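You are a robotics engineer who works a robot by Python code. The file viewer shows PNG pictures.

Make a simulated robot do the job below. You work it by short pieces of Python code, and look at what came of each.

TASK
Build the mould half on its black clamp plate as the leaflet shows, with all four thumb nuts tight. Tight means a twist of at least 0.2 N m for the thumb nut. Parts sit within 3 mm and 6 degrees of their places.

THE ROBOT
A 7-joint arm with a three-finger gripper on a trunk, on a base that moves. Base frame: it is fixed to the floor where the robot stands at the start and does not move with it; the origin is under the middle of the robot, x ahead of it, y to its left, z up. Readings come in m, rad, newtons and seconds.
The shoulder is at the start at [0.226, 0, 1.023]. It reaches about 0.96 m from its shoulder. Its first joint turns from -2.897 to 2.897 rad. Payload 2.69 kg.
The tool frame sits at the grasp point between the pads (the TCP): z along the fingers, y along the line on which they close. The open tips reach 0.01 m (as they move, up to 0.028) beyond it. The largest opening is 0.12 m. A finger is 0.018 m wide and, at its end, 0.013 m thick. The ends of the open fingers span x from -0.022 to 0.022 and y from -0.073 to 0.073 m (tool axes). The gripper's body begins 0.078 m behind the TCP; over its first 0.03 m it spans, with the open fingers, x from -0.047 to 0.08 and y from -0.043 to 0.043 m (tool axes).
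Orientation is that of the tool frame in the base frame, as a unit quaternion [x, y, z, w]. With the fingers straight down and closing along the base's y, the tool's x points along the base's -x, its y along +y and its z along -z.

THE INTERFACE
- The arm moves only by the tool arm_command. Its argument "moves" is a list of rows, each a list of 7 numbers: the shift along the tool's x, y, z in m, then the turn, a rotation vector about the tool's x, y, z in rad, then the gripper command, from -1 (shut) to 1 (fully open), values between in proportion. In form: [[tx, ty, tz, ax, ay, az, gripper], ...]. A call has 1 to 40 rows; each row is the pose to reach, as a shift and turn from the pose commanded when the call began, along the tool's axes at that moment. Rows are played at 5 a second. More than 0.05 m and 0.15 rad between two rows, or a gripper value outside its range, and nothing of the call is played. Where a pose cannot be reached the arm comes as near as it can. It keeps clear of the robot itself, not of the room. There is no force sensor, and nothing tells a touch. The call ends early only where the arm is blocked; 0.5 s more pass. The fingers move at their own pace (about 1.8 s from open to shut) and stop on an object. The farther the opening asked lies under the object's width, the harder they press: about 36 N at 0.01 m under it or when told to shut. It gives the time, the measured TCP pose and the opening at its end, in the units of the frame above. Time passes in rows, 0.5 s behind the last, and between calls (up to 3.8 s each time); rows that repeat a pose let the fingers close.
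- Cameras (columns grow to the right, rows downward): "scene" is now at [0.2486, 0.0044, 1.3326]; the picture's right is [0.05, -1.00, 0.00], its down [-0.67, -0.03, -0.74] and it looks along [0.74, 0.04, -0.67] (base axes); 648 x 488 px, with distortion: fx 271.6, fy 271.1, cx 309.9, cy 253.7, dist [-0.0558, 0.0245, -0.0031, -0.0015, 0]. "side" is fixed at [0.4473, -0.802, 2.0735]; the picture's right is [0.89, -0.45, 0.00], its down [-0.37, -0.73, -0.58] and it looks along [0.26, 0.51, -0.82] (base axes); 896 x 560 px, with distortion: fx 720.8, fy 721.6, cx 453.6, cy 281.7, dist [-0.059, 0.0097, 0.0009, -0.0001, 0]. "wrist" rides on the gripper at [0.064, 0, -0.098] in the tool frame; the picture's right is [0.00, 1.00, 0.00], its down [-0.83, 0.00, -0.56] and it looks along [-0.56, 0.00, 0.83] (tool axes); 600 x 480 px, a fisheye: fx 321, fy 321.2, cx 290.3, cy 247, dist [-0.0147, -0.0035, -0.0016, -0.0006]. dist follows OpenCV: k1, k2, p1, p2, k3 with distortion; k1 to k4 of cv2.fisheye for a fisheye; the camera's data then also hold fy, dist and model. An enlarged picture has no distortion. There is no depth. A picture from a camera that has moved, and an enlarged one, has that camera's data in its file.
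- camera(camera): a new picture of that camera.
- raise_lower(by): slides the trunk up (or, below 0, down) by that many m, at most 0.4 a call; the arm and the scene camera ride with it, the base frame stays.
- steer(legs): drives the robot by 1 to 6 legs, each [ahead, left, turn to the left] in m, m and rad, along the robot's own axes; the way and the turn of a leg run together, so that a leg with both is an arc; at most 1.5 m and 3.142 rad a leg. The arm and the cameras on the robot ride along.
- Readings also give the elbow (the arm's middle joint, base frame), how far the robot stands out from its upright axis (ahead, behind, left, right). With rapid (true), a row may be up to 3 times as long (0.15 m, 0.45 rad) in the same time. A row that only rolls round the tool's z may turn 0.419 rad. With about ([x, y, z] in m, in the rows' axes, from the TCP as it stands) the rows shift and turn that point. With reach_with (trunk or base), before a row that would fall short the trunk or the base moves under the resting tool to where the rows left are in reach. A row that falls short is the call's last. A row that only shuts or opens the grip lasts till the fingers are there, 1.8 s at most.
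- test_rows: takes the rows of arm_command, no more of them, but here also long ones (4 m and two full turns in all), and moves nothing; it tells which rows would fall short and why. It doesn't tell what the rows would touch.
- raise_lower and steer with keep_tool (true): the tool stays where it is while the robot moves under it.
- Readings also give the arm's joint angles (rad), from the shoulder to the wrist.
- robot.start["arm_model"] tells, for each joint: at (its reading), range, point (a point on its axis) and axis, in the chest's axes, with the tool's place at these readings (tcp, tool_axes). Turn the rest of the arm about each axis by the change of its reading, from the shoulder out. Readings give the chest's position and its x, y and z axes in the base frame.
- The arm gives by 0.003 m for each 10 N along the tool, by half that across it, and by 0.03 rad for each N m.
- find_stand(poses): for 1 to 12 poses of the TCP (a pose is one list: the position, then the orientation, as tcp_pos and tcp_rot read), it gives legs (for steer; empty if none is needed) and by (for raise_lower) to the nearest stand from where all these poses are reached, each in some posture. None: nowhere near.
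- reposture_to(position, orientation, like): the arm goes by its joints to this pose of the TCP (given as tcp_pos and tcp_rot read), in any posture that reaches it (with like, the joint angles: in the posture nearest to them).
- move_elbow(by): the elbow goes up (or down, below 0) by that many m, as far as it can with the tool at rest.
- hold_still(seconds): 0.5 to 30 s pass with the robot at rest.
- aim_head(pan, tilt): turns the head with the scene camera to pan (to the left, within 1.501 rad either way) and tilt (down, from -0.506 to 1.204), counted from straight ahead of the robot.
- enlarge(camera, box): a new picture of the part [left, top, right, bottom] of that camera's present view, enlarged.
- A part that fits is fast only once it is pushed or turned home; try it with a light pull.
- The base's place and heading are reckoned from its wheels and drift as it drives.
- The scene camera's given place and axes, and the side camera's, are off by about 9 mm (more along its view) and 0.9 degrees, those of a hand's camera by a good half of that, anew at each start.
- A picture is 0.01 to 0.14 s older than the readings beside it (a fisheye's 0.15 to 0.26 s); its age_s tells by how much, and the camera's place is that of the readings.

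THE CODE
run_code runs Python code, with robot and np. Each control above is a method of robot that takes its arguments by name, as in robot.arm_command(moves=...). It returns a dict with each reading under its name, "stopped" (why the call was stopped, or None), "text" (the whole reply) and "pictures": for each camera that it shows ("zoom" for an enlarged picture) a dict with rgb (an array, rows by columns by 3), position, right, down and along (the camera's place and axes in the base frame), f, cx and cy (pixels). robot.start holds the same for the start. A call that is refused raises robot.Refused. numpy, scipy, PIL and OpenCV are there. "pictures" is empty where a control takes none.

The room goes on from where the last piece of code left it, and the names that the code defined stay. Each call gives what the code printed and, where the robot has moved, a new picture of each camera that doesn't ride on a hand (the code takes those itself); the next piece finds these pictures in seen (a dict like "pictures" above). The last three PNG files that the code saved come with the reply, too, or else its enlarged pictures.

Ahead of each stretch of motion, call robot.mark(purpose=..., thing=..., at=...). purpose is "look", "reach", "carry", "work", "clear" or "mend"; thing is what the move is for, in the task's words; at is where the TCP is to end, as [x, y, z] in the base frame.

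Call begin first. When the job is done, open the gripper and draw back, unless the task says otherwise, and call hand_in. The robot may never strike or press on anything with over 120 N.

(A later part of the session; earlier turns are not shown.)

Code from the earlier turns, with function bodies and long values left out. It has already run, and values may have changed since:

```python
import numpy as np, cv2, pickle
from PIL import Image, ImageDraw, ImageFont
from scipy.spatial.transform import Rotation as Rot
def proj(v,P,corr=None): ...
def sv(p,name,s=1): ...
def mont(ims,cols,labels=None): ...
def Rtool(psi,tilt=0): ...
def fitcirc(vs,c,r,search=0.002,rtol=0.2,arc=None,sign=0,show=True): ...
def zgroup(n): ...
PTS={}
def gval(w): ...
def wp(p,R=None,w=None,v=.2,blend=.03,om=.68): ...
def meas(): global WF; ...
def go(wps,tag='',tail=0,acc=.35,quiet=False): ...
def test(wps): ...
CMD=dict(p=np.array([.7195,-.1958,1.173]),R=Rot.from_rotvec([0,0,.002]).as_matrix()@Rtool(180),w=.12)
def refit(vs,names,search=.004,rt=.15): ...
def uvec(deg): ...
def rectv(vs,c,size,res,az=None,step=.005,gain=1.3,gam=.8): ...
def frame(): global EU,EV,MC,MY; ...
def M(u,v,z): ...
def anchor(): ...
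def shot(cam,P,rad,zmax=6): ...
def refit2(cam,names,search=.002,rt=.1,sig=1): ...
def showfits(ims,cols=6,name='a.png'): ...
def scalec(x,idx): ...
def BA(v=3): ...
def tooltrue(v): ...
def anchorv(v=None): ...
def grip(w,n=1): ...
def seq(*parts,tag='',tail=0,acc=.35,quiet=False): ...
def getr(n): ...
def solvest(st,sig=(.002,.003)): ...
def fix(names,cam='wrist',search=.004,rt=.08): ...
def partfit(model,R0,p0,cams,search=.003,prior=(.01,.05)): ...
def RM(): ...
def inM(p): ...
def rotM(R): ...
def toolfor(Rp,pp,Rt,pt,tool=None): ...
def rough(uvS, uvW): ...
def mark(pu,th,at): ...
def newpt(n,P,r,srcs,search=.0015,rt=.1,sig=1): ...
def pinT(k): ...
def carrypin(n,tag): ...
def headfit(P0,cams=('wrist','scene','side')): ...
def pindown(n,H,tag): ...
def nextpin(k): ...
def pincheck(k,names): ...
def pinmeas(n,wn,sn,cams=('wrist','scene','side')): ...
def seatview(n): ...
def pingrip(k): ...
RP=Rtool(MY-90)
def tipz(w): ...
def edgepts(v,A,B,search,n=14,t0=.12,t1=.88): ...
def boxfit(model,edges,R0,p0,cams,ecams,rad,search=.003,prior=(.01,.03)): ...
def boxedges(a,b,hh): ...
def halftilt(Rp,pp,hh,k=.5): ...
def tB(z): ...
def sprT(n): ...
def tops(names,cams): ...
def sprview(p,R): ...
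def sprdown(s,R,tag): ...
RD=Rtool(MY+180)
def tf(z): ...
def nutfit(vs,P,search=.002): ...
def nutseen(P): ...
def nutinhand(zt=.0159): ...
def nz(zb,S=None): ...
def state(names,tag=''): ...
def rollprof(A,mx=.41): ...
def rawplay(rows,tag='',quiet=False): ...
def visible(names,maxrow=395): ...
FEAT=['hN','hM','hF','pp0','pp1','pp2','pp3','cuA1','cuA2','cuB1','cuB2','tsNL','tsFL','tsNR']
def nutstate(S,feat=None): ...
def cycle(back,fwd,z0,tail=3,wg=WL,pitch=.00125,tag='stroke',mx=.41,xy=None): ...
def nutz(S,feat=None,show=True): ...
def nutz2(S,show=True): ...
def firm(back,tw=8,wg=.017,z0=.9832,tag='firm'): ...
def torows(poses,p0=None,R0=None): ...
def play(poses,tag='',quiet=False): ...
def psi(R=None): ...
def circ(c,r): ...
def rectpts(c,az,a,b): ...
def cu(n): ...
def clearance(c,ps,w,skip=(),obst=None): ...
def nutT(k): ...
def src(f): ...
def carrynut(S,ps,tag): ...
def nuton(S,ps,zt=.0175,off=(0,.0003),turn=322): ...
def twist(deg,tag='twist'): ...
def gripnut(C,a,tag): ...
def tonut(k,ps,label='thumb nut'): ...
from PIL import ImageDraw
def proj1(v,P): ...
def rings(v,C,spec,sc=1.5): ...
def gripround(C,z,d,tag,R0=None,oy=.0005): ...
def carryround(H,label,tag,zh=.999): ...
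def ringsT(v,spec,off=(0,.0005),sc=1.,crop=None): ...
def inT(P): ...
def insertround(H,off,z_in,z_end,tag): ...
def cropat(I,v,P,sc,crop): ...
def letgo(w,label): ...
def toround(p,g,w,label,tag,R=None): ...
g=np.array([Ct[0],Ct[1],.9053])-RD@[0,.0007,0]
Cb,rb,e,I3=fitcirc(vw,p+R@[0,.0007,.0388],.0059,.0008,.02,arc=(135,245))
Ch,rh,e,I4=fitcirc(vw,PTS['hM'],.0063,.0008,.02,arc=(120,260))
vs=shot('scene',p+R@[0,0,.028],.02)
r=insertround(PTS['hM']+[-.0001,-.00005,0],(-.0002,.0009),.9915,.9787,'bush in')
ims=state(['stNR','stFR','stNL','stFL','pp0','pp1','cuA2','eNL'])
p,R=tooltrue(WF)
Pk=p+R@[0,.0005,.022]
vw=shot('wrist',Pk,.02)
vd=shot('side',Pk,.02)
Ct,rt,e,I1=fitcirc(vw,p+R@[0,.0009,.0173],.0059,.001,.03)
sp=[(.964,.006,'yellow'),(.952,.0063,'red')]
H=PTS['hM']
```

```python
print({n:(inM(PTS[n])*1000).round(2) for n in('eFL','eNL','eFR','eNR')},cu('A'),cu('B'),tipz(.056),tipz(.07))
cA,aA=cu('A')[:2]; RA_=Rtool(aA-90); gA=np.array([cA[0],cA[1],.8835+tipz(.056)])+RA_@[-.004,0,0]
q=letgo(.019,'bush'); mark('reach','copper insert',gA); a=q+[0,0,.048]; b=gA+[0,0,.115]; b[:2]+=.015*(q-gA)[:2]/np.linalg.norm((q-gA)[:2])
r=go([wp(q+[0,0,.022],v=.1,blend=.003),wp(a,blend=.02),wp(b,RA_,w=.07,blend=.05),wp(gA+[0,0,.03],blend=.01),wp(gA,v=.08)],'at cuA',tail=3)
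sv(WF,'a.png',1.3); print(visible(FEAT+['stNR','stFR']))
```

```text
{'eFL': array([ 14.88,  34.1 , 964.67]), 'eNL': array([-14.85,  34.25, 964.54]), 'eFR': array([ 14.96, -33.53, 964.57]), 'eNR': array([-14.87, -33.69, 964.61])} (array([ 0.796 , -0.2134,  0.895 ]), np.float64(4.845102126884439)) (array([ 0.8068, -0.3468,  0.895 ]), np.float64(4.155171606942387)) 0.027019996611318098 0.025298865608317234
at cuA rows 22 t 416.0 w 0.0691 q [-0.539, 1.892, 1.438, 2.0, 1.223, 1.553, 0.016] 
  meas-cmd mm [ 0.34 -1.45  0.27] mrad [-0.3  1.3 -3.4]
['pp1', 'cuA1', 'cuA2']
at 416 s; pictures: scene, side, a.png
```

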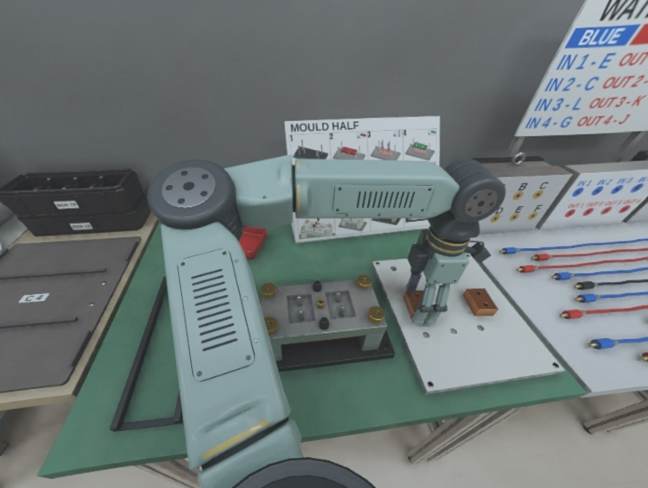

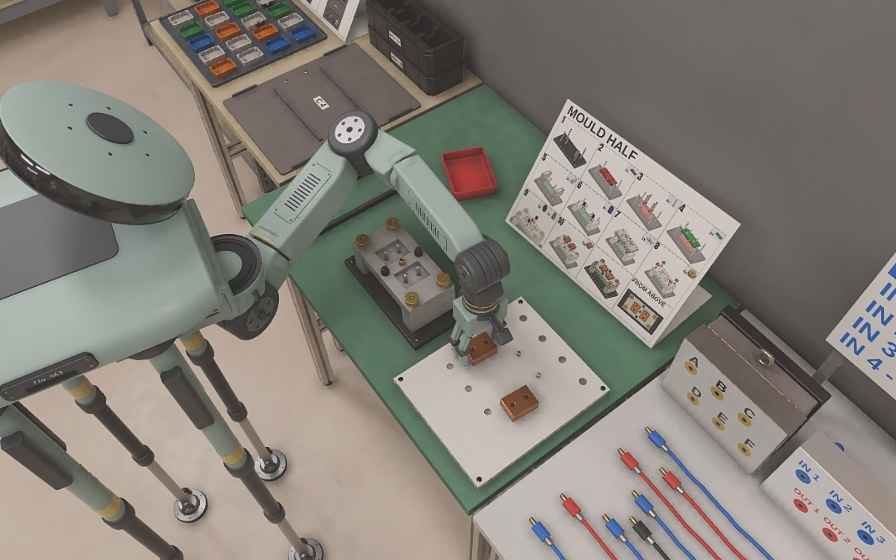

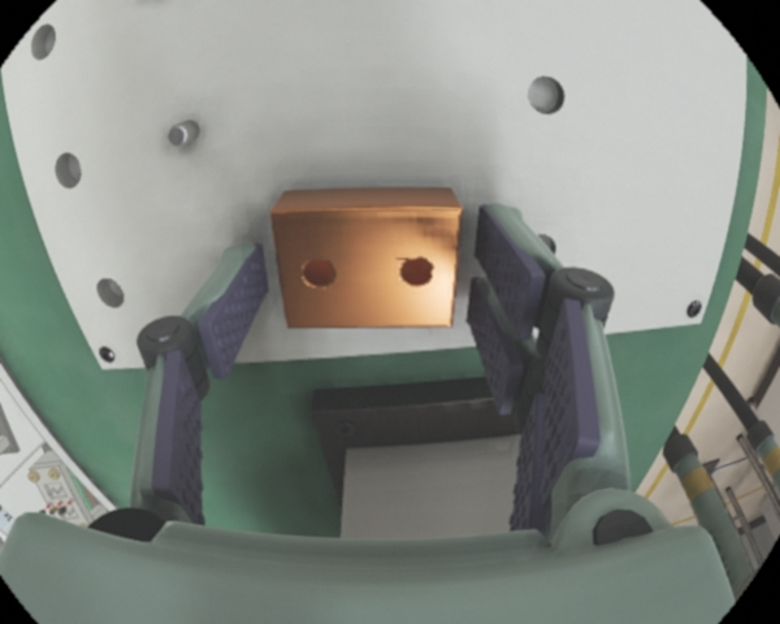

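```python
ims=state(['pp0','pp1','pp2','cuA1','cuA2','tsNL','tsFL']); showfits(ims,7,'b.png')
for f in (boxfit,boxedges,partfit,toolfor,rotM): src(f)
vw=shot('wrist',cA-[0,0,.008],.04)
def boxov(v,c,az,a=.056,b=.042,h=.023,sc=1.6,Rm=None):
    I=Image.fromarray(np.clip((v['rgb']/255.)**.7*255,0,255).astype('uint8')); I=I.resize((int(I.width*sc),int(I.height*sc)),Image.BICUBIC); d=ImageDraw.Draw(I)
    Rm=Rot.from_euler('z',az,degrees=True).as_matrix() if Rm is None else Rm; P=[]
    for z in(0,-h):
        for s in(-1,1):
            P+=[[x,s*b/2,z] for x in np.linspace(-a/2,a/2,29)]+[[s*a/2,y,z] for y in np.linspace(-b/2,b/2,22)]
    for s in(-1,1): P+=[[s*.015+.0045*np.cos(t),.0045*np.sin(t),0] for t in np.radians(np.arange(0,360,20))]
    for u_,v_ in (proj(v,c+np.array(P)@Rm.T)+.5)*sc: d.ellipse([u_-1,v_-1,u_+1,v_+1],fill='cyan')
    return I
sv(boxov(vw,cA,aA),'a.png'); print(inT(cA))
```

```text
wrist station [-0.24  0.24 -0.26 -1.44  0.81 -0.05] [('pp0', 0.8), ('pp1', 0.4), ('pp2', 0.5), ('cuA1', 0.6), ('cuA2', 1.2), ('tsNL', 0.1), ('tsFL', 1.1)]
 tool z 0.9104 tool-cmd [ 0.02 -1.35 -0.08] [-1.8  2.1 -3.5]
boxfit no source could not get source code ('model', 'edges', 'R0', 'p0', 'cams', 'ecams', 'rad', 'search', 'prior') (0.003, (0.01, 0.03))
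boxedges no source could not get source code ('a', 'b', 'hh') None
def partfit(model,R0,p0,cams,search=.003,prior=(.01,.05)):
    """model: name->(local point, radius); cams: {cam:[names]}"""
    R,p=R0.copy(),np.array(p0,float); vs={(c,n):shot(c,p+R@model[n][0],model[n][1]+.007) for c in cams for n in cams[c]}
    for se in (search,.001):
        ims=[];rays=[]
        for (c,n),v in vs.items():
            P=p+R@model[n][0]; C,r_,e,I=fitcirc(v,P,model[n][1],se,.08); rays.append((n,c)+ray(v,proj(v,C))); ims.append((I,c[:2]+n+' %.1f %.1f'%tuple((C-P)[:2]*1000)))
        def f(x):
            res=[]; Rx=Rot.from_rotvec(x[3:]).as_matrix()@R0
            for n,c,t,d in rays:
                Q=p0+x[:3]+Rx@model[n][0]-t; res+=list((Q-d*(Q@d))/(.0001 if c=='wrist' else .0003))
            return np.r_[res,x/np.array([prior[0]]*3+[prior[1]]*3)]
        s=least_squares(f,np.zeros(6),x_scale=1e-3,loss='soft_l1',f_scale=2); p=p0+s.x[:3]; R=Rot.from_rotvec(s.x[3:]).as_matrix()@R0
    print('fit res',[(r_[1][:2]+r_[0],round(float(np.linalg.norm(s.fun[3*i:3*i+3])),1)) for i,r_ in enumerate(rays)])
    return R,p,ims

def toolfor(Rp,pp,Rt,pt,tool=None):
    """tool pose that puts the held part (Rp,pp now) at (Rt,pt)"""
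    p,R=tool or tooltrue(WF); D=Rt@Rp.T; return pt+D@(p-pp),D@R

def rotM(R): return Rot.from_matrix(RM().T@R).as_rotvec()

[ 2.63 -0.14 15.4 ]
at 416 s; pictures: b.png, a.png
```

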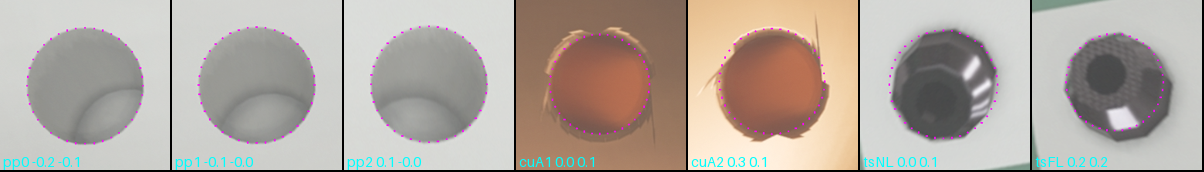

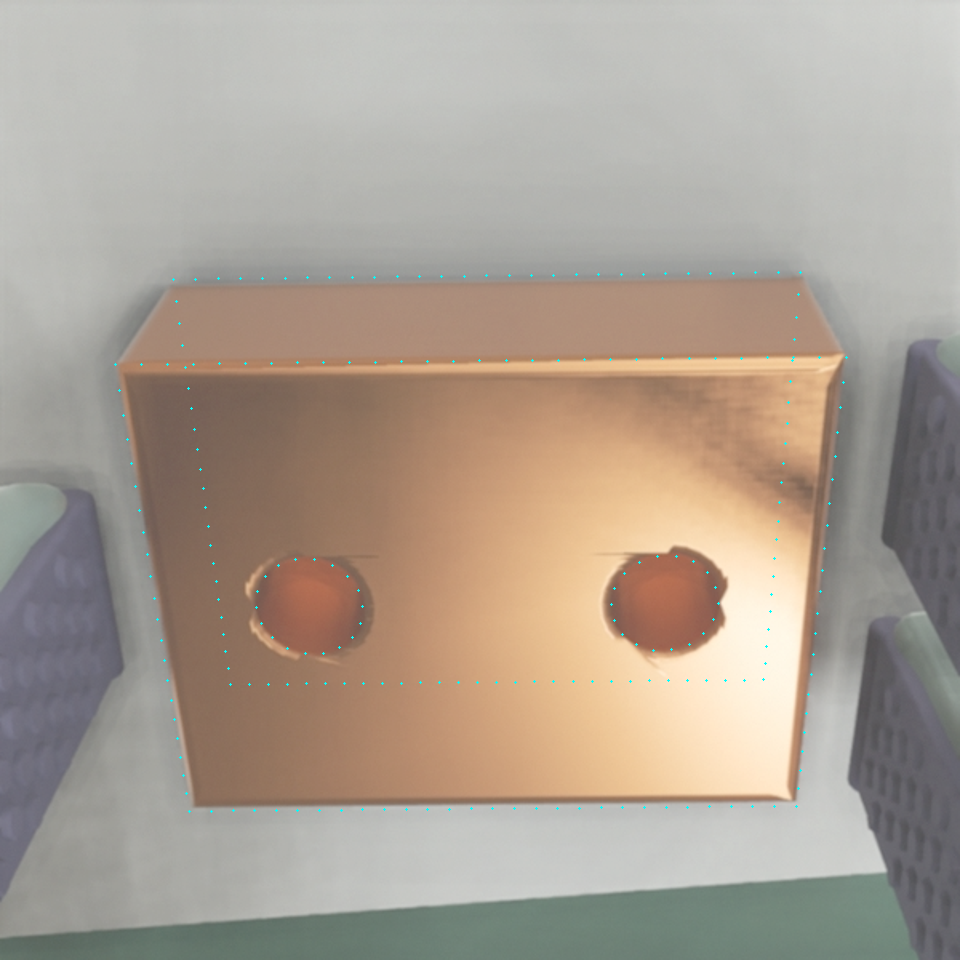

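```python
def gripcu(c,az,ox,tag):
    anchorv(); R0=Rtool(az-90); g=np.array([c[0],c[1],.9104])+R0@[ox,0,0]
    r=play([(g,R0,.066),(g,R0,.043),(g,R0,.043)],tag,quiet=True); print(tag,r['width']); assert .052<r['width']<.059
def carrycu(vc,ox,tag):
    g=CMD['p'].copy(); hv=M(-.0002,vc,1.009)+RP@[ox,0,0]; mark('carry','copper insert',hv-[0,0,.0286])
    return go([wp(g+[0,0,.02],v=.09,blend=.006),wp([g[0],g[1],1.045],blend=.05),wp(hv+[0,0,.03],RP,blend=.025),wp(hv,v=.07)],tag,tail=3)
gripcu(cA,aA,-.004,'grip cuA'); r=carrycu(.0339,-.004,'cuA hover'); sv(WF,'a.png',1.3); print(visible(['pp0','pp1','tsFL','tsNL','stNR','stFR','stNL','stFL','eFL','eFR','eNL','eNR']))
```

```text
grip cuA 0.056
cuA hover rows 18 t 421.2 w 0.056 q [-1.314, 1.881, 1.011, 2.238, 0.974, 1.784, 0.33] 
  meas-cmd mm [-0.99 -0.22 -0.65] mrad [ 4.3 -2.3  0.4]
['eFL', 'eFR', 'eNL', 'eNR']
at 421 s; pictures: scene, side, a.png
```

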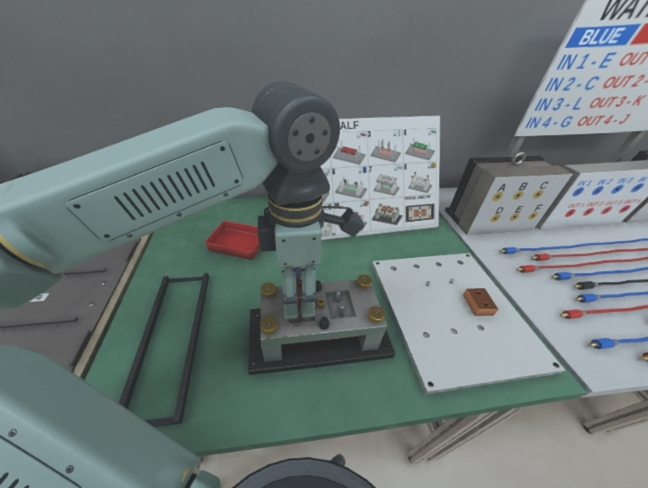

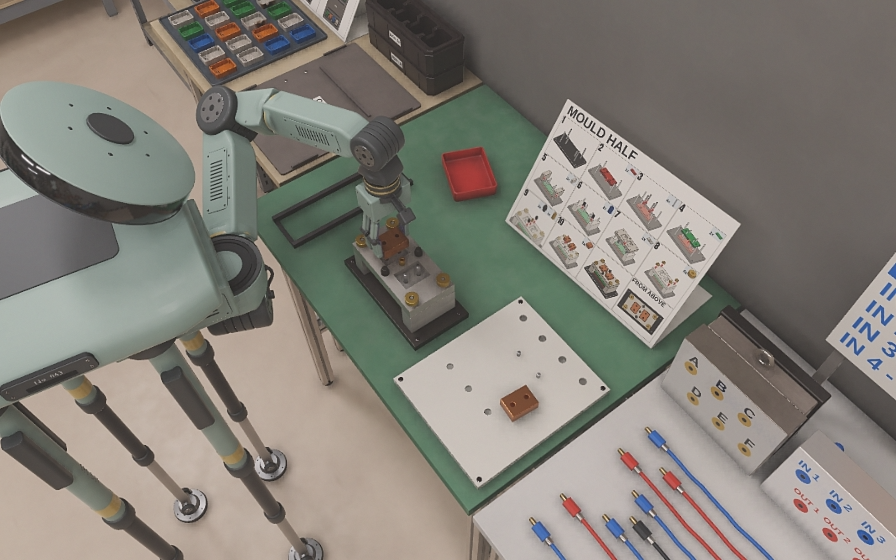

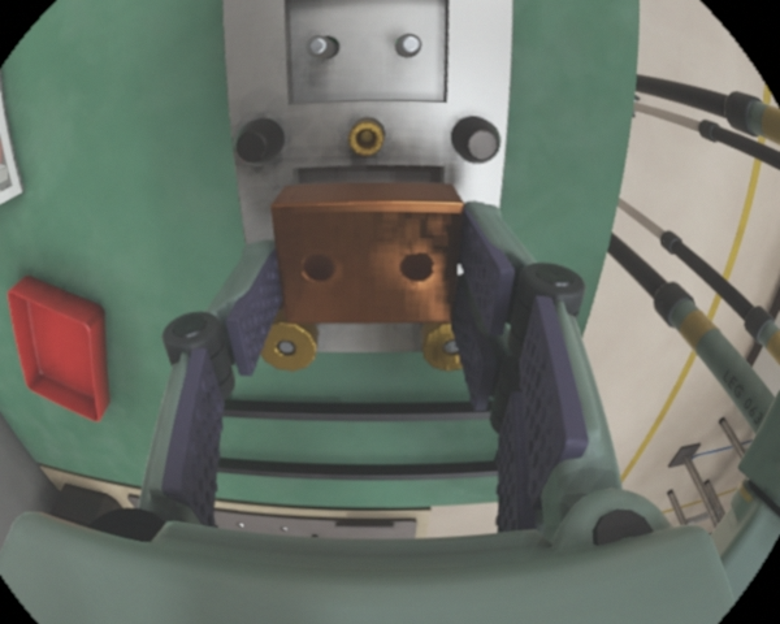

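```python
ims=state(['eFR','eNR','stFL']); p,R=tooltrue(WF)
vw=shot('wrist',M(0,-.015,.955),.05)
def lines(v,segs,rg=(),sc=1.6):
    I=Image.fromarray(np.clip((v['rgb']/255.)**.7*255,0,255).astype('uint8')); I=I.resize((int(I.width*sc),int(I.height*sc)),Image.BICUBIC); d=ImageDraw.Draw(I); P=[]
    for A,B in segs: P+=list(np.linspace(A,B,int(np.linalg.norm(A-B)/.002)+2))
    for C,r_ in rg: P+=[C+r_*np.array([np.cos(t),np.sin(t),0]) for t in np.radians(np.arange(0,360,15))]
    for u_,v_ in (proj(v,np.array(P))+.5)*sc: d.ellipse([u_-1,v_-1,u_+1,v_+1],fill='cyan')
    return I
def pocket(vc,z=.952):
    c=[M(-.0005+a*.0287,vc-.00045+b*.0217,z) for a,b in((-1,-1),(1,-1),(1,1),(-1,1))]; return [(c[i],c[(i+1)%4]) for i in range(4)]
sv(lines(vw,pocket(.034)+pocket(-.034),[(PTS['hN']+[0,0,.016],.0055),(PTS['hF']+[0,0,.016],.0055),(PTS['hM']+[0,0,.012],.006)],2),'a.png')
CUM={'F':(np.array([.015,0,-.0005]),.0046),'N':(np.array([-.015,0,-.0005]),.0046)}
CUE={'tL':([-.028,.021,-.001],[.028,.021,-.001]),'bR':([-.028,-.021,-.022],[.028,-.021,-.022]),'vFR':([.028,-.021,-.002],[.028,-.021,-.021]),'vNR':([-.028,-.021,-.002],[-.028,-.021,-.021]),'tF':([.028,-.021,-.001],[.028,.021,-.001]),'tN':([-.028,-.021,-.001],[-.028,.021,-.001])}
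Rp,pp_,i2,pics=boxfit(CUM,CUE,RM(),p+R@[.004,0,.0154],{'wrist':['F','N'],'side':['F','N']},{'wrist':['tL','bR','vFR','vNR'],'side':['bR','tL']},.008,search=.002)
print('part',inM(pp_)*1000,rotM(Rp)*1000,'bottom',inM(pp_+Rp@[0,0,-.023])*1000,'in tool',inT(pp_))
showfits(ims+i2,7,'b.png'); sv(mont([i.resize((700,int(700*i.height/i.width))) for i in pics],2),'c.png')
```

```text
wrist station [0.03 0.29 0.49 0.28 0.1  0.5 ] [('eFR', 1.1), ('eNR', 1.1), ('stFL', 0.3)]
 tool z 1.0089 tool-cmd [-1.    0.09 -0.14] [ 4.6 -2.2  0.9]
holes [('wrF', 0.9), ('wrN', 1.3), ('siF', 0.5), ('siN', 0.4)]
edges mm {'wrtL': -0.09, 'wrbR': -0.14, 'wrvFR': -0.09, 'wrvNR': 0.17, 'sibR': 0.06, 'sitL': 0.09}
part [ -0.9931  34.3072 993.0209] [2.8079 4.692  1.4514] bottom [ -1.1011  34.3717 970.0212] in tool [ 3.92 -0.13 15.82]
at 421 s; pictures: a.png, b.png, c.png
```

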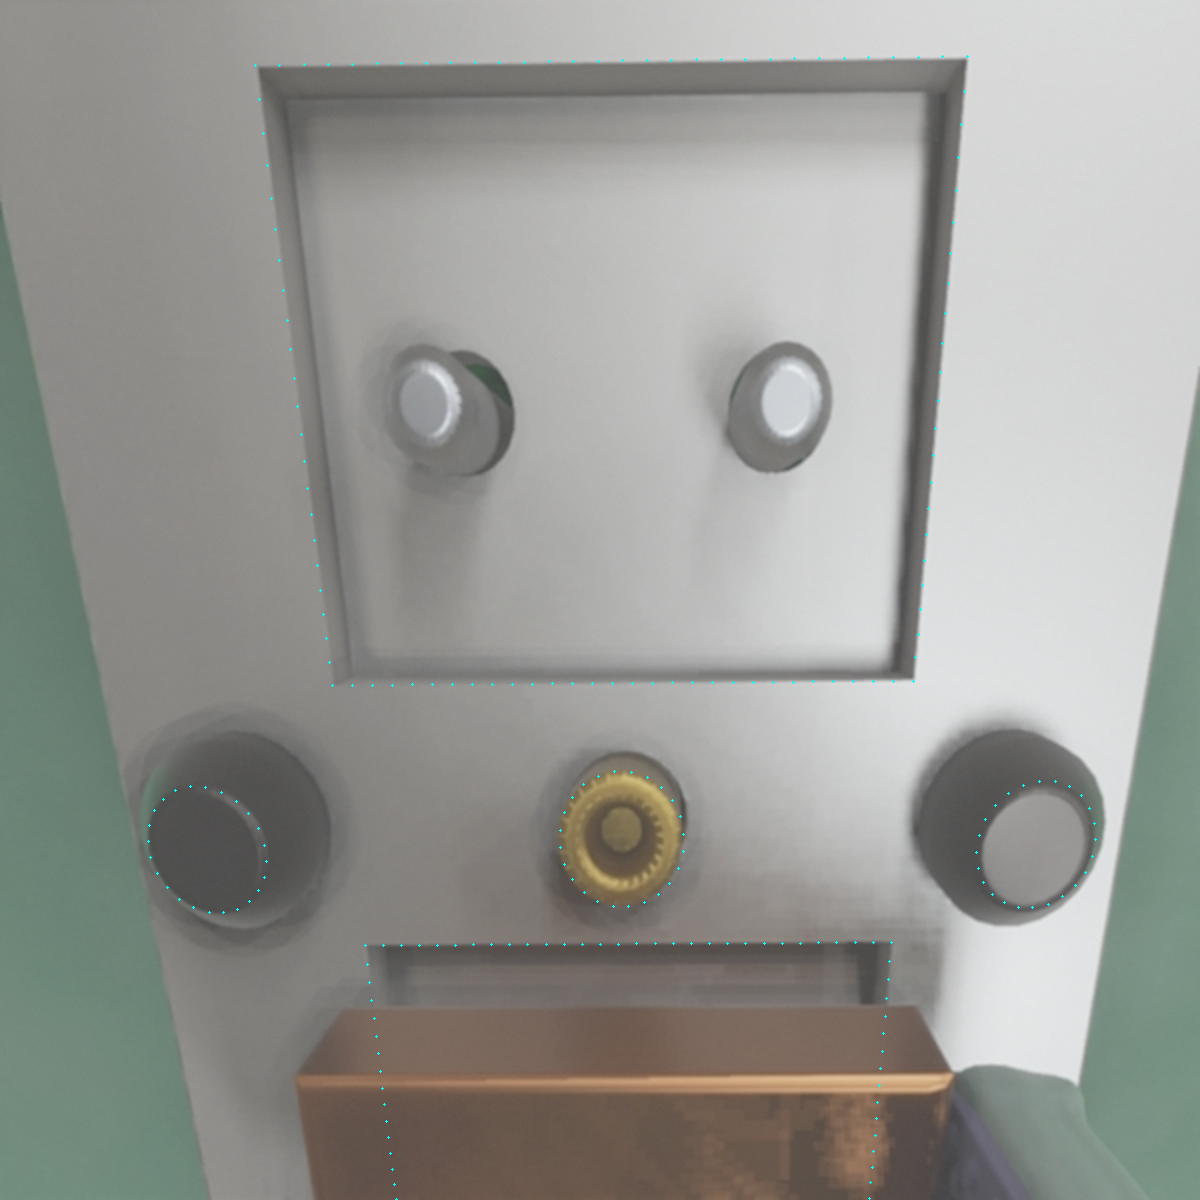

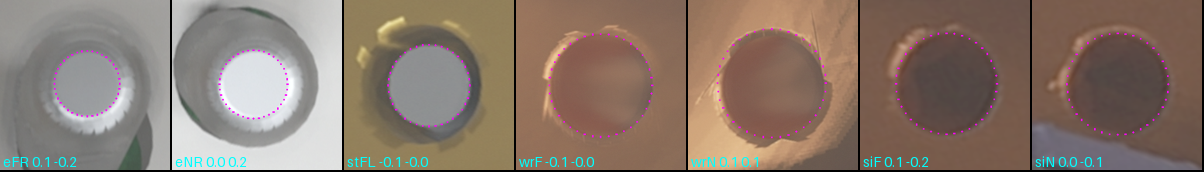

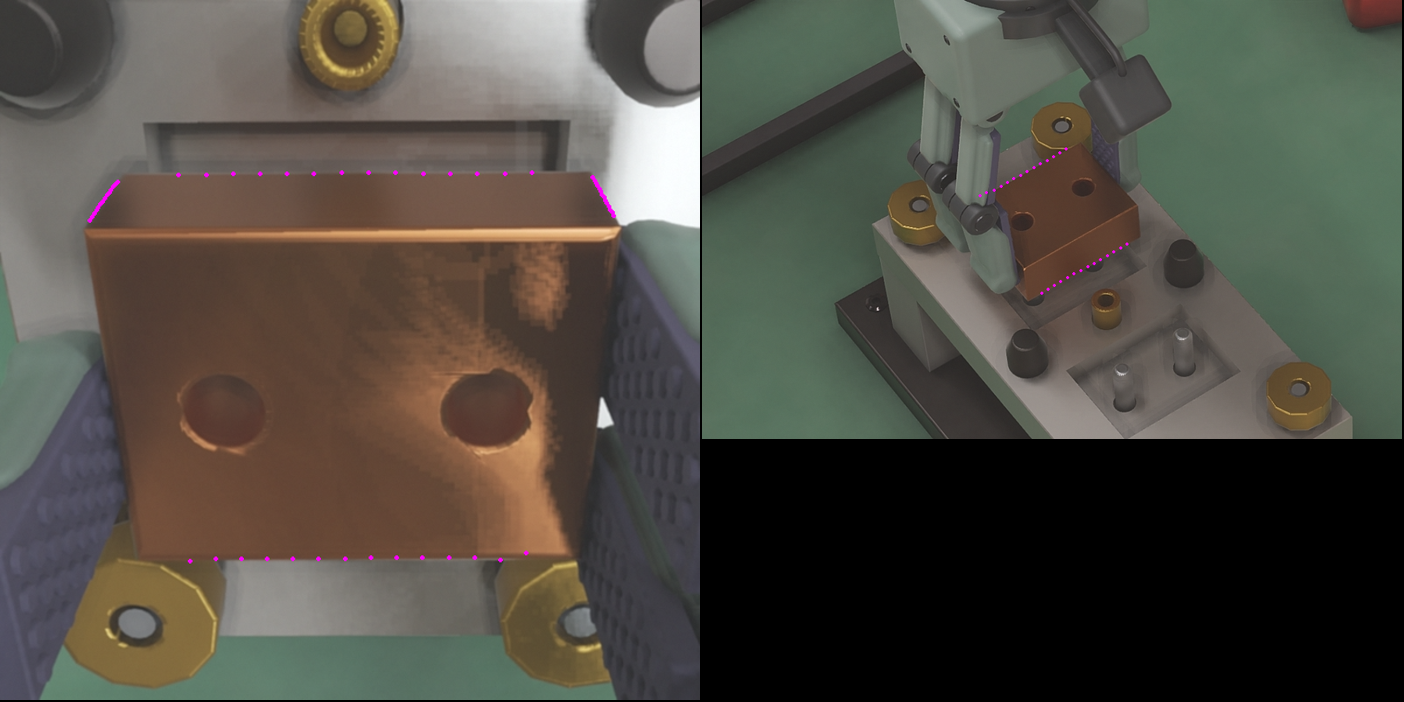

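```python
def lowercu(Rp,pp_,u,v,tag):
    anchorv(); Rp=Rot.from_rotvec(Rot.from_matrix(Rp@RM().T).as_rotvec()*[.7,.7,1]).as_matrix()@RM()
    t1,R1_=toolfor(Rp,pp_,RM(),M(u,v,.9895)); t2,_=toolfor(Rp,pp_,RM(),M(u,v,.9775)); t3,_=toolfor(Rp,pp_,RM(),M(u,v,.9635))
    return go([wp(t1,R1_,v=.02,blend=.001),wp(t2,v=.03,blend=.001),wp(t3,v=.02)],tag,tail=3)
r=lowercu(Rp,pp_,-.00035,.0338,'cuA in'); sv(WF,'a.png',1.3)
ims=state(['eFR','eNR','stFL']); p,R=tooltrue(WF); print('insert top by the hand',p[2]-.0158)
vw=shot('wrist',M(0,.03,.96),.04); vd=shot('side',M(0,.03,.96),.04); c=M(-.00035,.0338,.965)
sv(mont([boxov(vw,c,MY,h=.013,sc=1.2),cropat(boxov(vd,c,MY,h=.013,sc=2),vd,c,2,360)],2),'b.png')
```

```text
cuA in rows 10 t 423.3 w 0.056 q [-1.318, 1.843, 1.066, 2.283, 1.028, 1.745, 0.323] 
  meas-cmd mm [0.21 0.33 2.93] mrad [-5.4  5.   0.7]
wrist station [ 0.22  0.21 -1.74  0.02  0.19  0.32] [('eFR', 1.3), ('eNR', 1.1), ('stFL', 0.4)]
 tool z 0.9805 tool-cmd [0.39 0.54 1.19] [-5.3  5.2  1. ]
insert top by the hand 0.9647171802814247
at 423 s; pictures: scene, side, a.png, b.png
```

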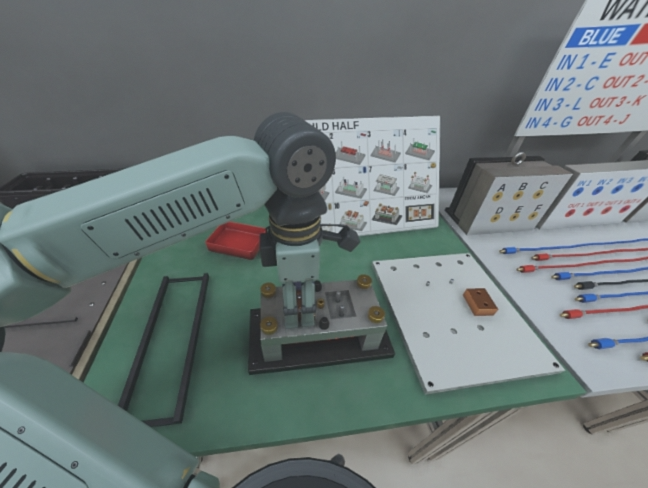

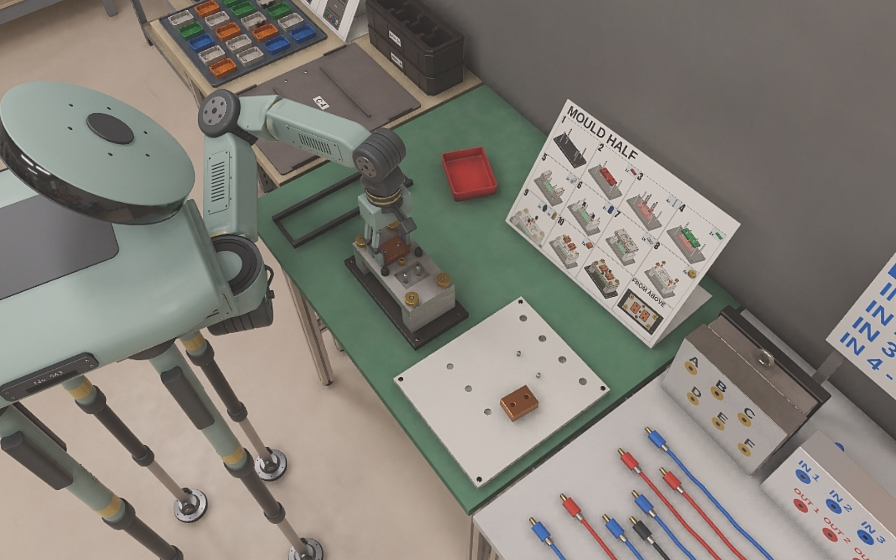

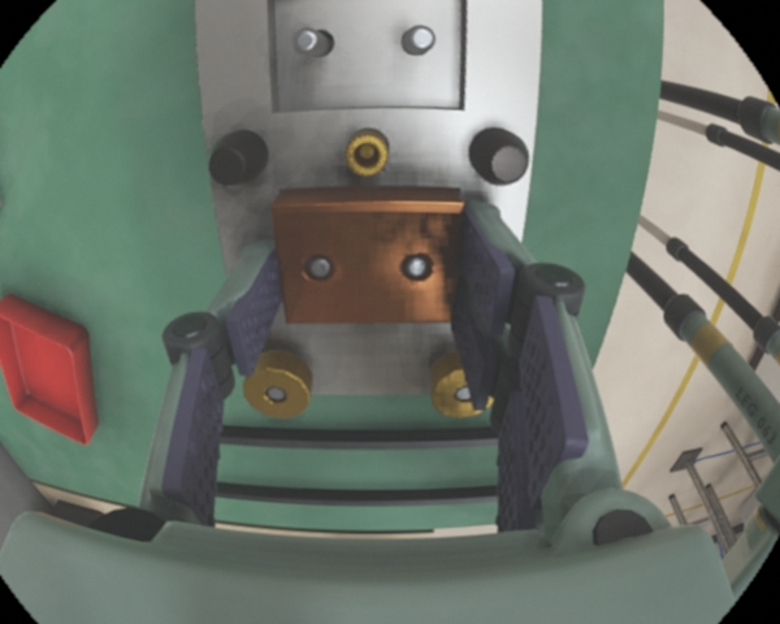

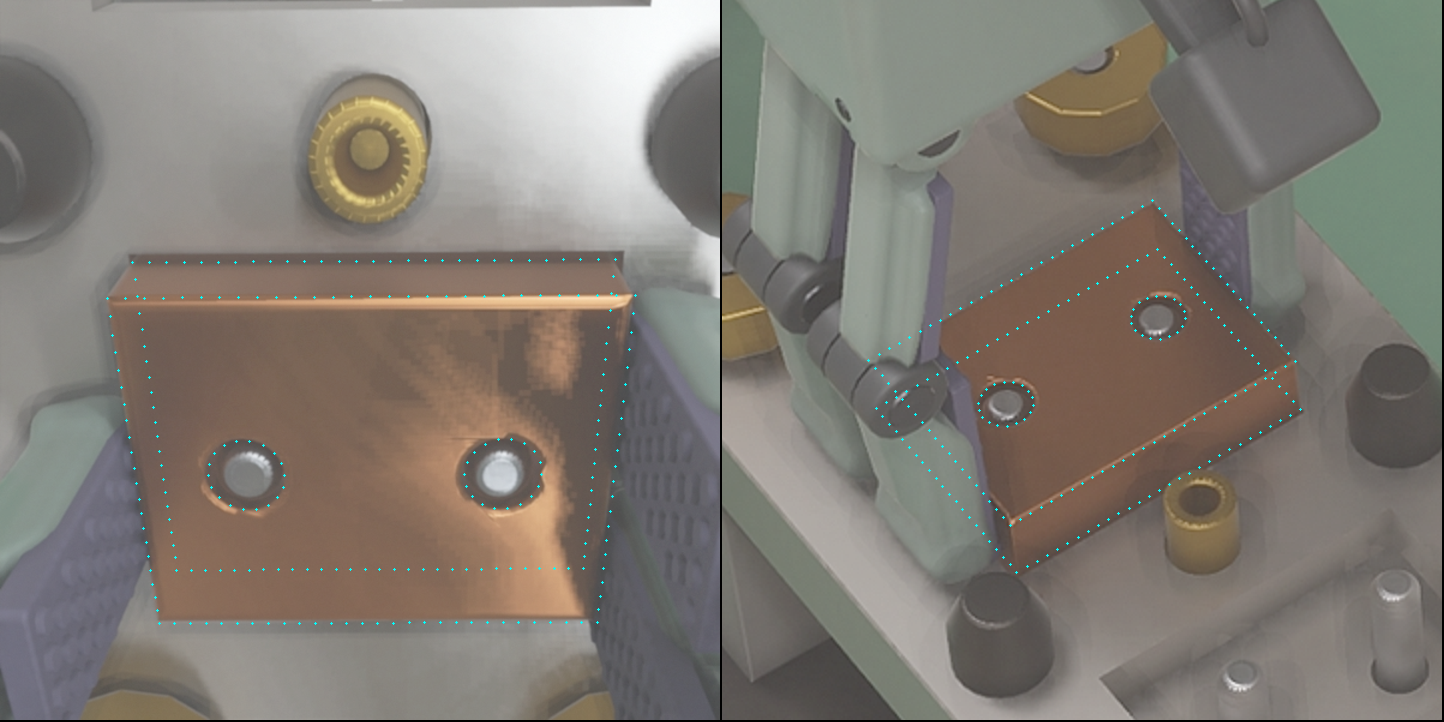

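```python
cB,aB=cu('B')[:2]; RB_=Rtool(aB-90); gB=np.array([cB[0],cB[1],.9104])+RB_@[.004,0,0]
q=letgo(.064,'copper insert'); mark('reach','copper insert',gB); a=q+[0,0,.048]; b=gB+[0,0,.11]; b[:2]+=.015*(q-gB)[:2]/np.linalg.norm((q-gB)[:2])
r=go([wp(q+[0,0,.022],v=.1,blend=.003),wp(a,blend=.02),wp(b,RB_,w=.07,blend=.05),wp(gB+[0,0,.03],blend=.01),wp(gB,v=.08)],'at cuB',tail=3)
sv(WF,'a.png',1.3); print(visible(['pp0','pp1','pp2','pp3','cuB1','cuB2','tsNL','tsFL','tsNR','tsFR']))
```

```text
at cuB rows 21 t 428.3 w 0.0697 q [-0.127, 1.878, 1.525, 1.665, 1.264, 1.581, -0.049] 
  meas-cmd mm [0.34 0.97 3.33] mrad [-4.2 -1.5  7. ]
['pp3', 'cuB1', 'cuB2']
at 428 s; pictures: scene, side, a.png
```

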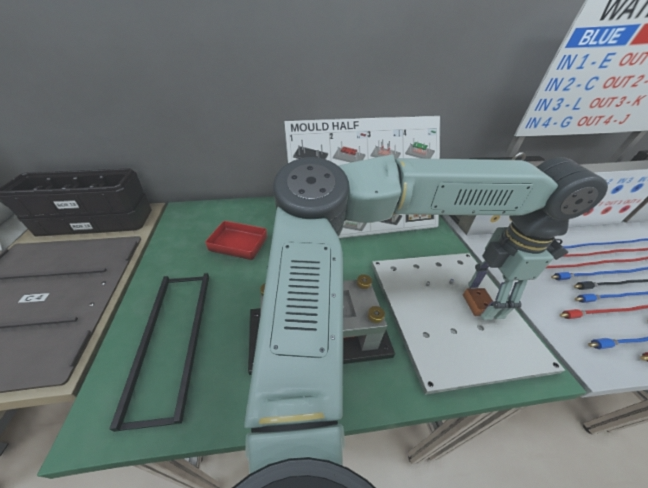

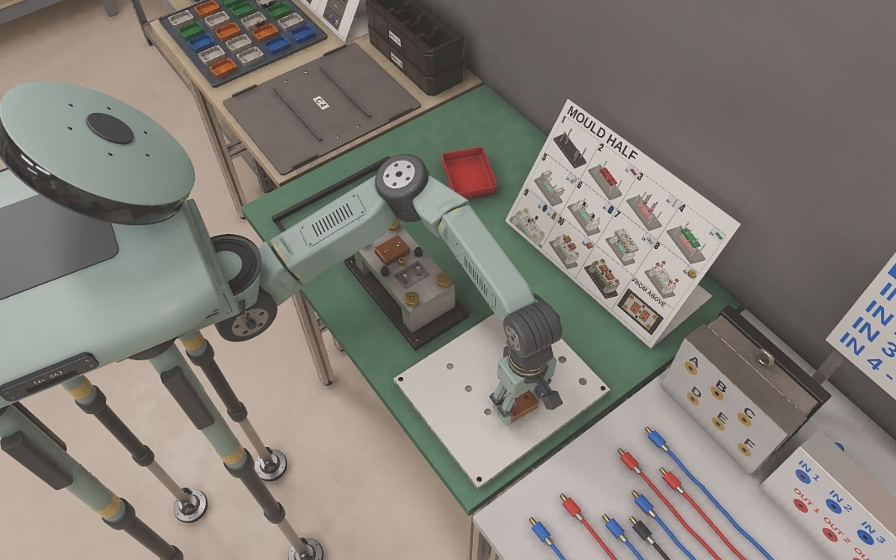

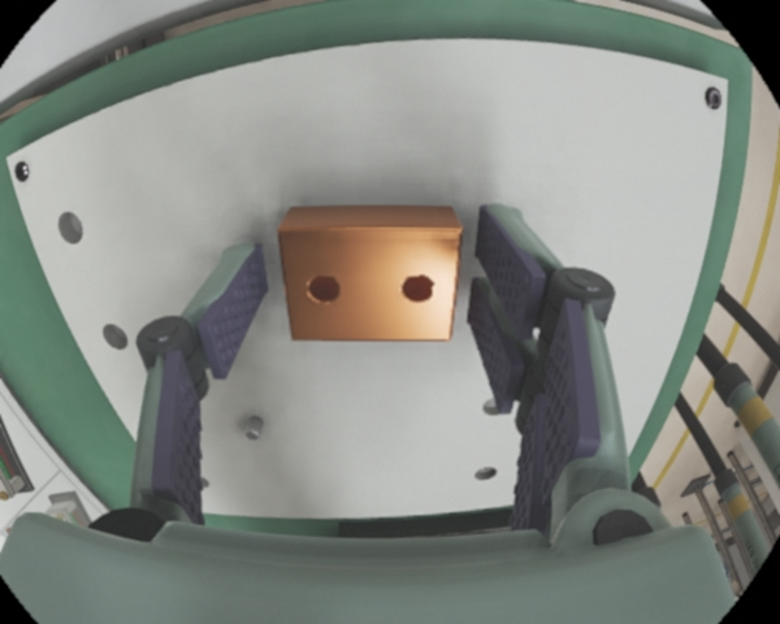

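```python
ims=state(['pp2','pp3','cuB1','cuB2','tsNR','tsFR']); showfits(ims,7,'b.png'); d=inT(cB); print(d)
assert abs(d[1])<2.5 and abs(d[0]+4)<2.5 and abs(d[2]-15.4)<4
gripcu(cB,aB,.004,'grip cuB'); r=carrycu(-.0341,.004,'cuB hover'); sv(WF,'a.png',1.3); print(visible(['pp0','pp1','pp2','tsFL','tsNL','stNR','stFR','stNL','stFL']))
```

```text
wrist station [ 0.19 -1.37 -1.42  1.96 -0.09 -1.65] [('pp2', 0.7), ('pp3', 0.9), ('cuB1', 0.6), ('cuB2', 1.3), ('tsNR', 0.4), ('tsFR', 1.3)]
 tool z 0.9124 tool-cmd [ 0.65 -0.21  2.03] [-2.2 -1.6  5.3]
[-4.3   0.63 17.38]
grip cuB 0.0561
cuB hover rows 19 t 433.3 w 0.0561 q [-1.044, 1.864, 1.035, 2.189, 1.009, 1.799, 0.117] 
  meas-cmd mm [2.25 2.16 1.21] mrad [-4.7 -0.1 -2.7]
['stNR', 'stFR', 'stFL']
at 433 s; pictures: scene, side, b.png, a.png
```

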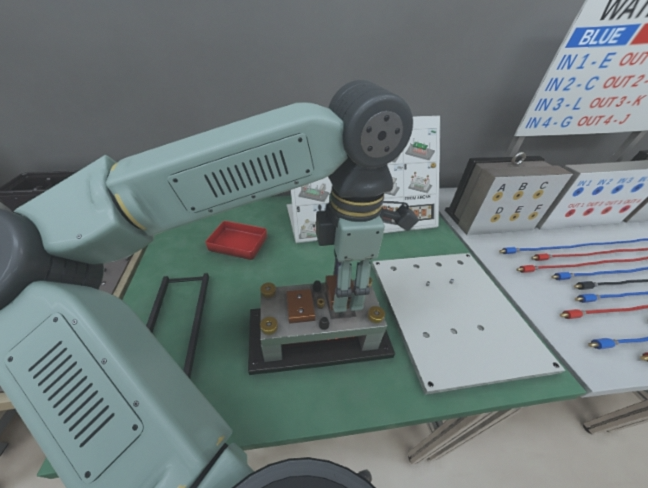

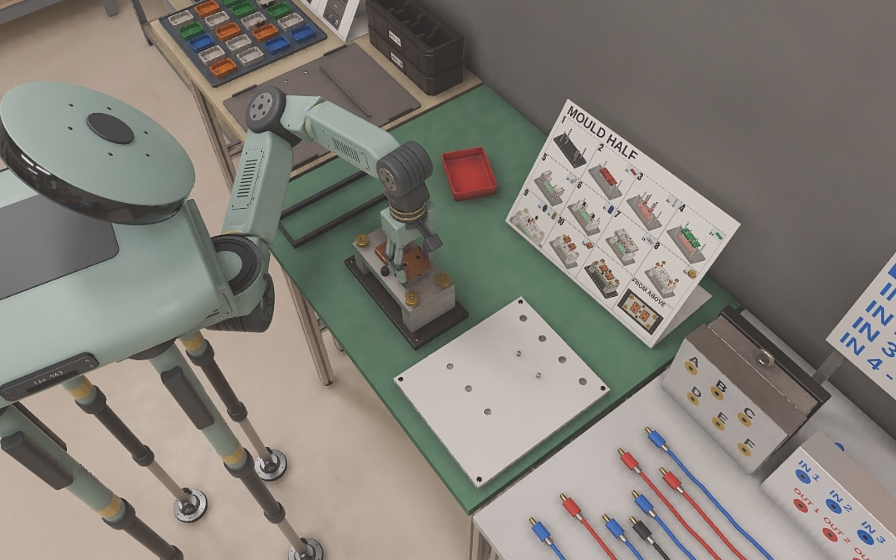

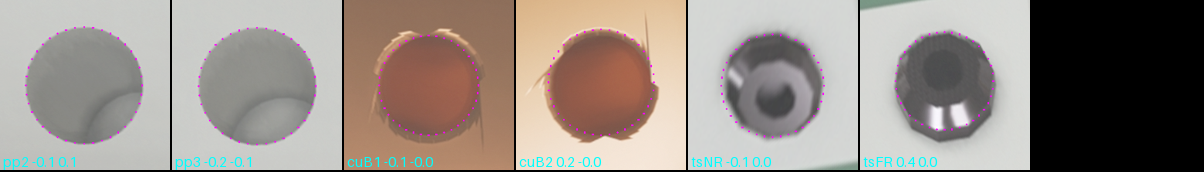

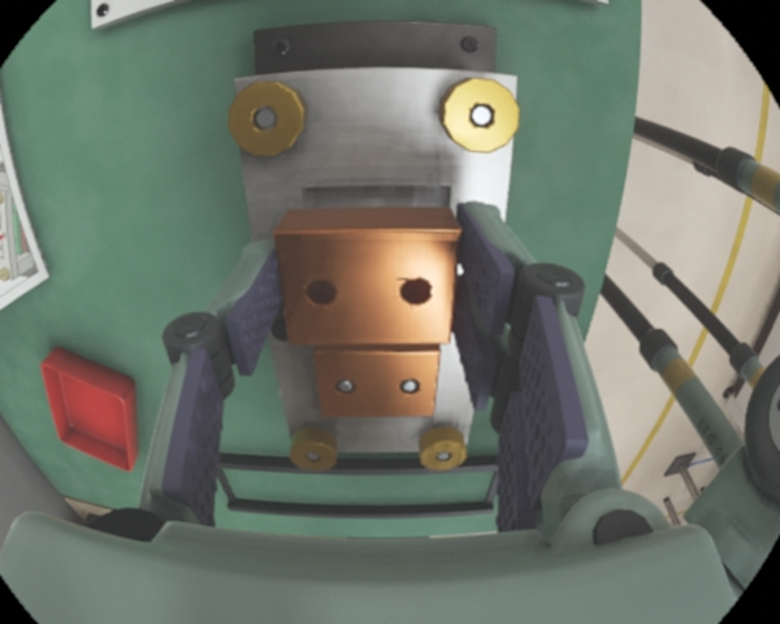

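```python
ims=state(['stNR','stFR','stFL','stNL']); p,R=tooltrue(WF)
vw=shot('wrist',M(0,-.06,.955),.04); sv(lines(vw,pocket(-.034),[],1.5),'a.png')
Rp,pp_,i2,pics=boxfit(CUM,CUE,RM(),p+R@[-.004,0,.0156],{'wrist':['F','N'],'side':['F']},{'wrist':['tL','bR','vFR','vNR'],'side':['bR']},.008,search=.002)
print('part',inM(pp_)*1000,rotM(Rp)*1000,'bottom',inM(pp_+Rp@[0,0,-.023])*1000,'in tool',inT(pp_))
showfits(ims+i2,7,'b.png'); sv(mont([i.resize((700,int(700*i.height/i.width))) for i in pics],2),'c.png')
```

```text
wrist station [-0.21 -1.18 -1.41  0.01  0.01 -0.28] [('stNR', 0.2), ('stFR', 0.3), ('stFL', 0.1), ('stNL', 0.1)]
 tool z 1.0088 tool-cmd [ 2.06  0.99 -0.2 ] [-4.7 -0.1 -3. ]
holes [('wrF', 2.3), ('wrN', 2.7), ('siF', 1.0)]
edges mm {'wrtL': 0.47, 'wrbR': -0.13, 'wrvFR': 0.03, 'wrvNR': -0.07, 'sibR': -0.24}
part [  1.7508 -33.0711 993.5632] [ 0.2163 -5.9246 -2.9103] bottom [  1.8871 -33.0663 970.5636] in tool [-4.47  0.25 15.22]
at 433 s; pictures: a.png, b.png, c.png
```

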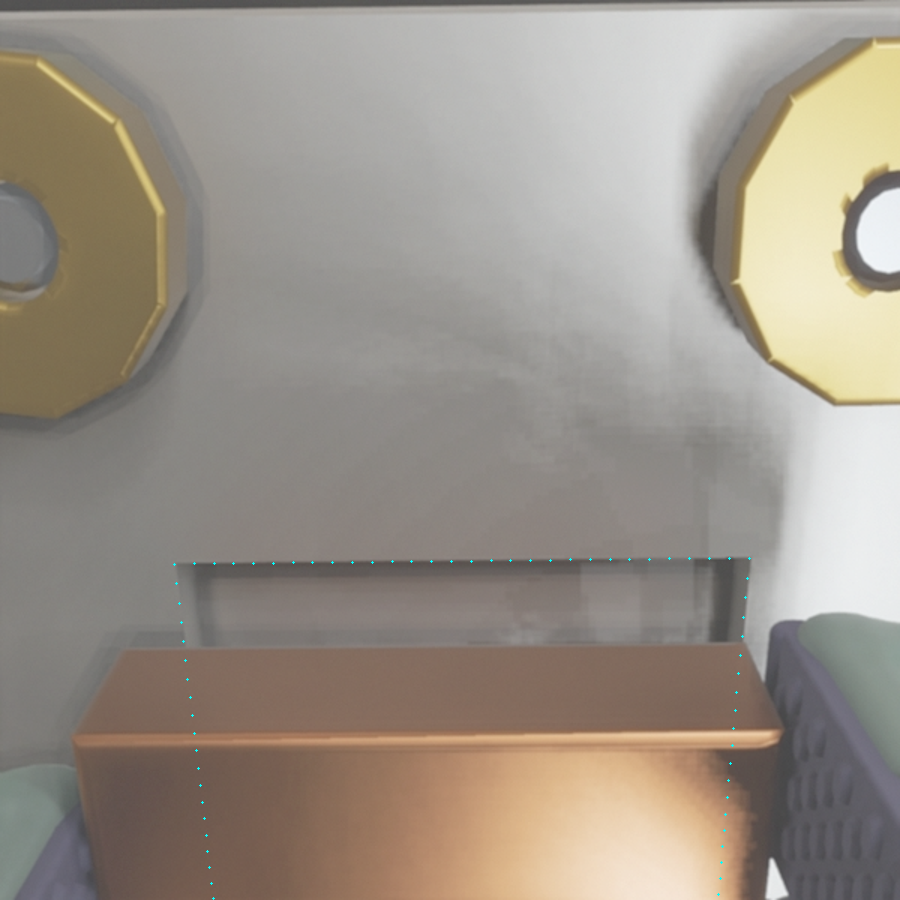

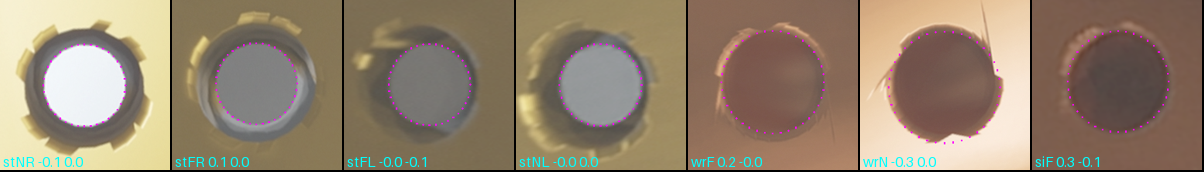

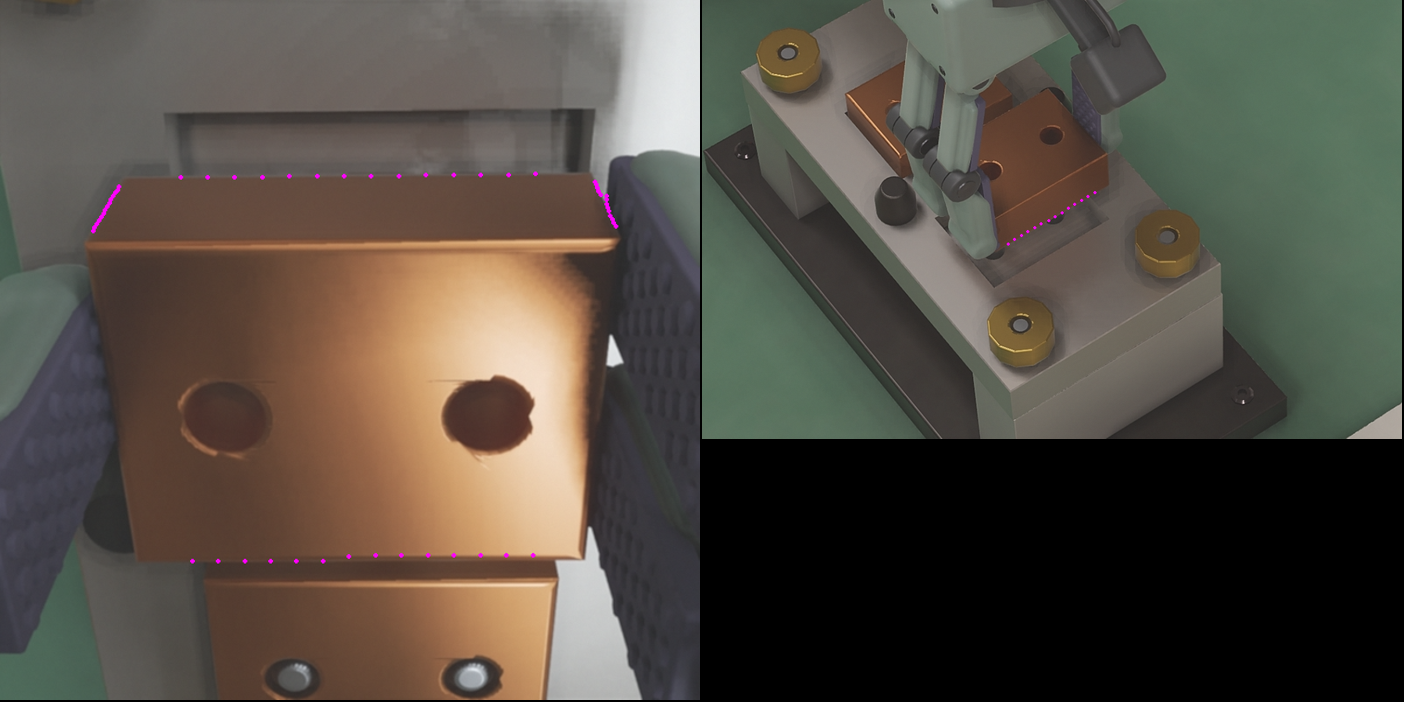

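```python
r=lowercu(Rp,pp_+[.0001,0,-.0002],-.00035,-.03415,'cuB in'); sv(WF,'a.png',1.3)
ims=state(['stNR','stFR','stFL','stNL']); p,R=tooltrue(WF); print('insert top by the hand',p[2]-.0154)
vw=shot('wrist',M(0,-.035,.96),.04); vd=shot('side',M(0,-.035,.96),.04); c=M(-.00035,-.03415,.965)
sv(mont([boxov(vw,c,MY,h=.013,sc=1.2),cropat(boxov(vd,c,MY,h=.013,sc=2),vd,c,2,360)],2),'b.png')
```

```text
cuB in rows 11 t 435.6 w 0.0561 q [-1.047, 1.833, 1.087, 2.243, 1.056, 1.759, 0.099] 
  meas-cmd mm [ 0.25 -0.1   2.66] mrad [ 2.3 -4.3 -1.4]
wrist station [-0.68 -0.37 -1.   -0.2   0.56 -0.85] [('stNR', 0.0), ('stFR', 0.2), ('stFL', 0.2), ('stNL', 0.2)]
 tool z 0.9806 tool-cmd [-0.43 -0.48  1.65] [ 2.1 -3.7 -2.2]
insert top by the hand 0.9651821225311105
at 436 s; pictures: scene, side, a.png, b.png
```

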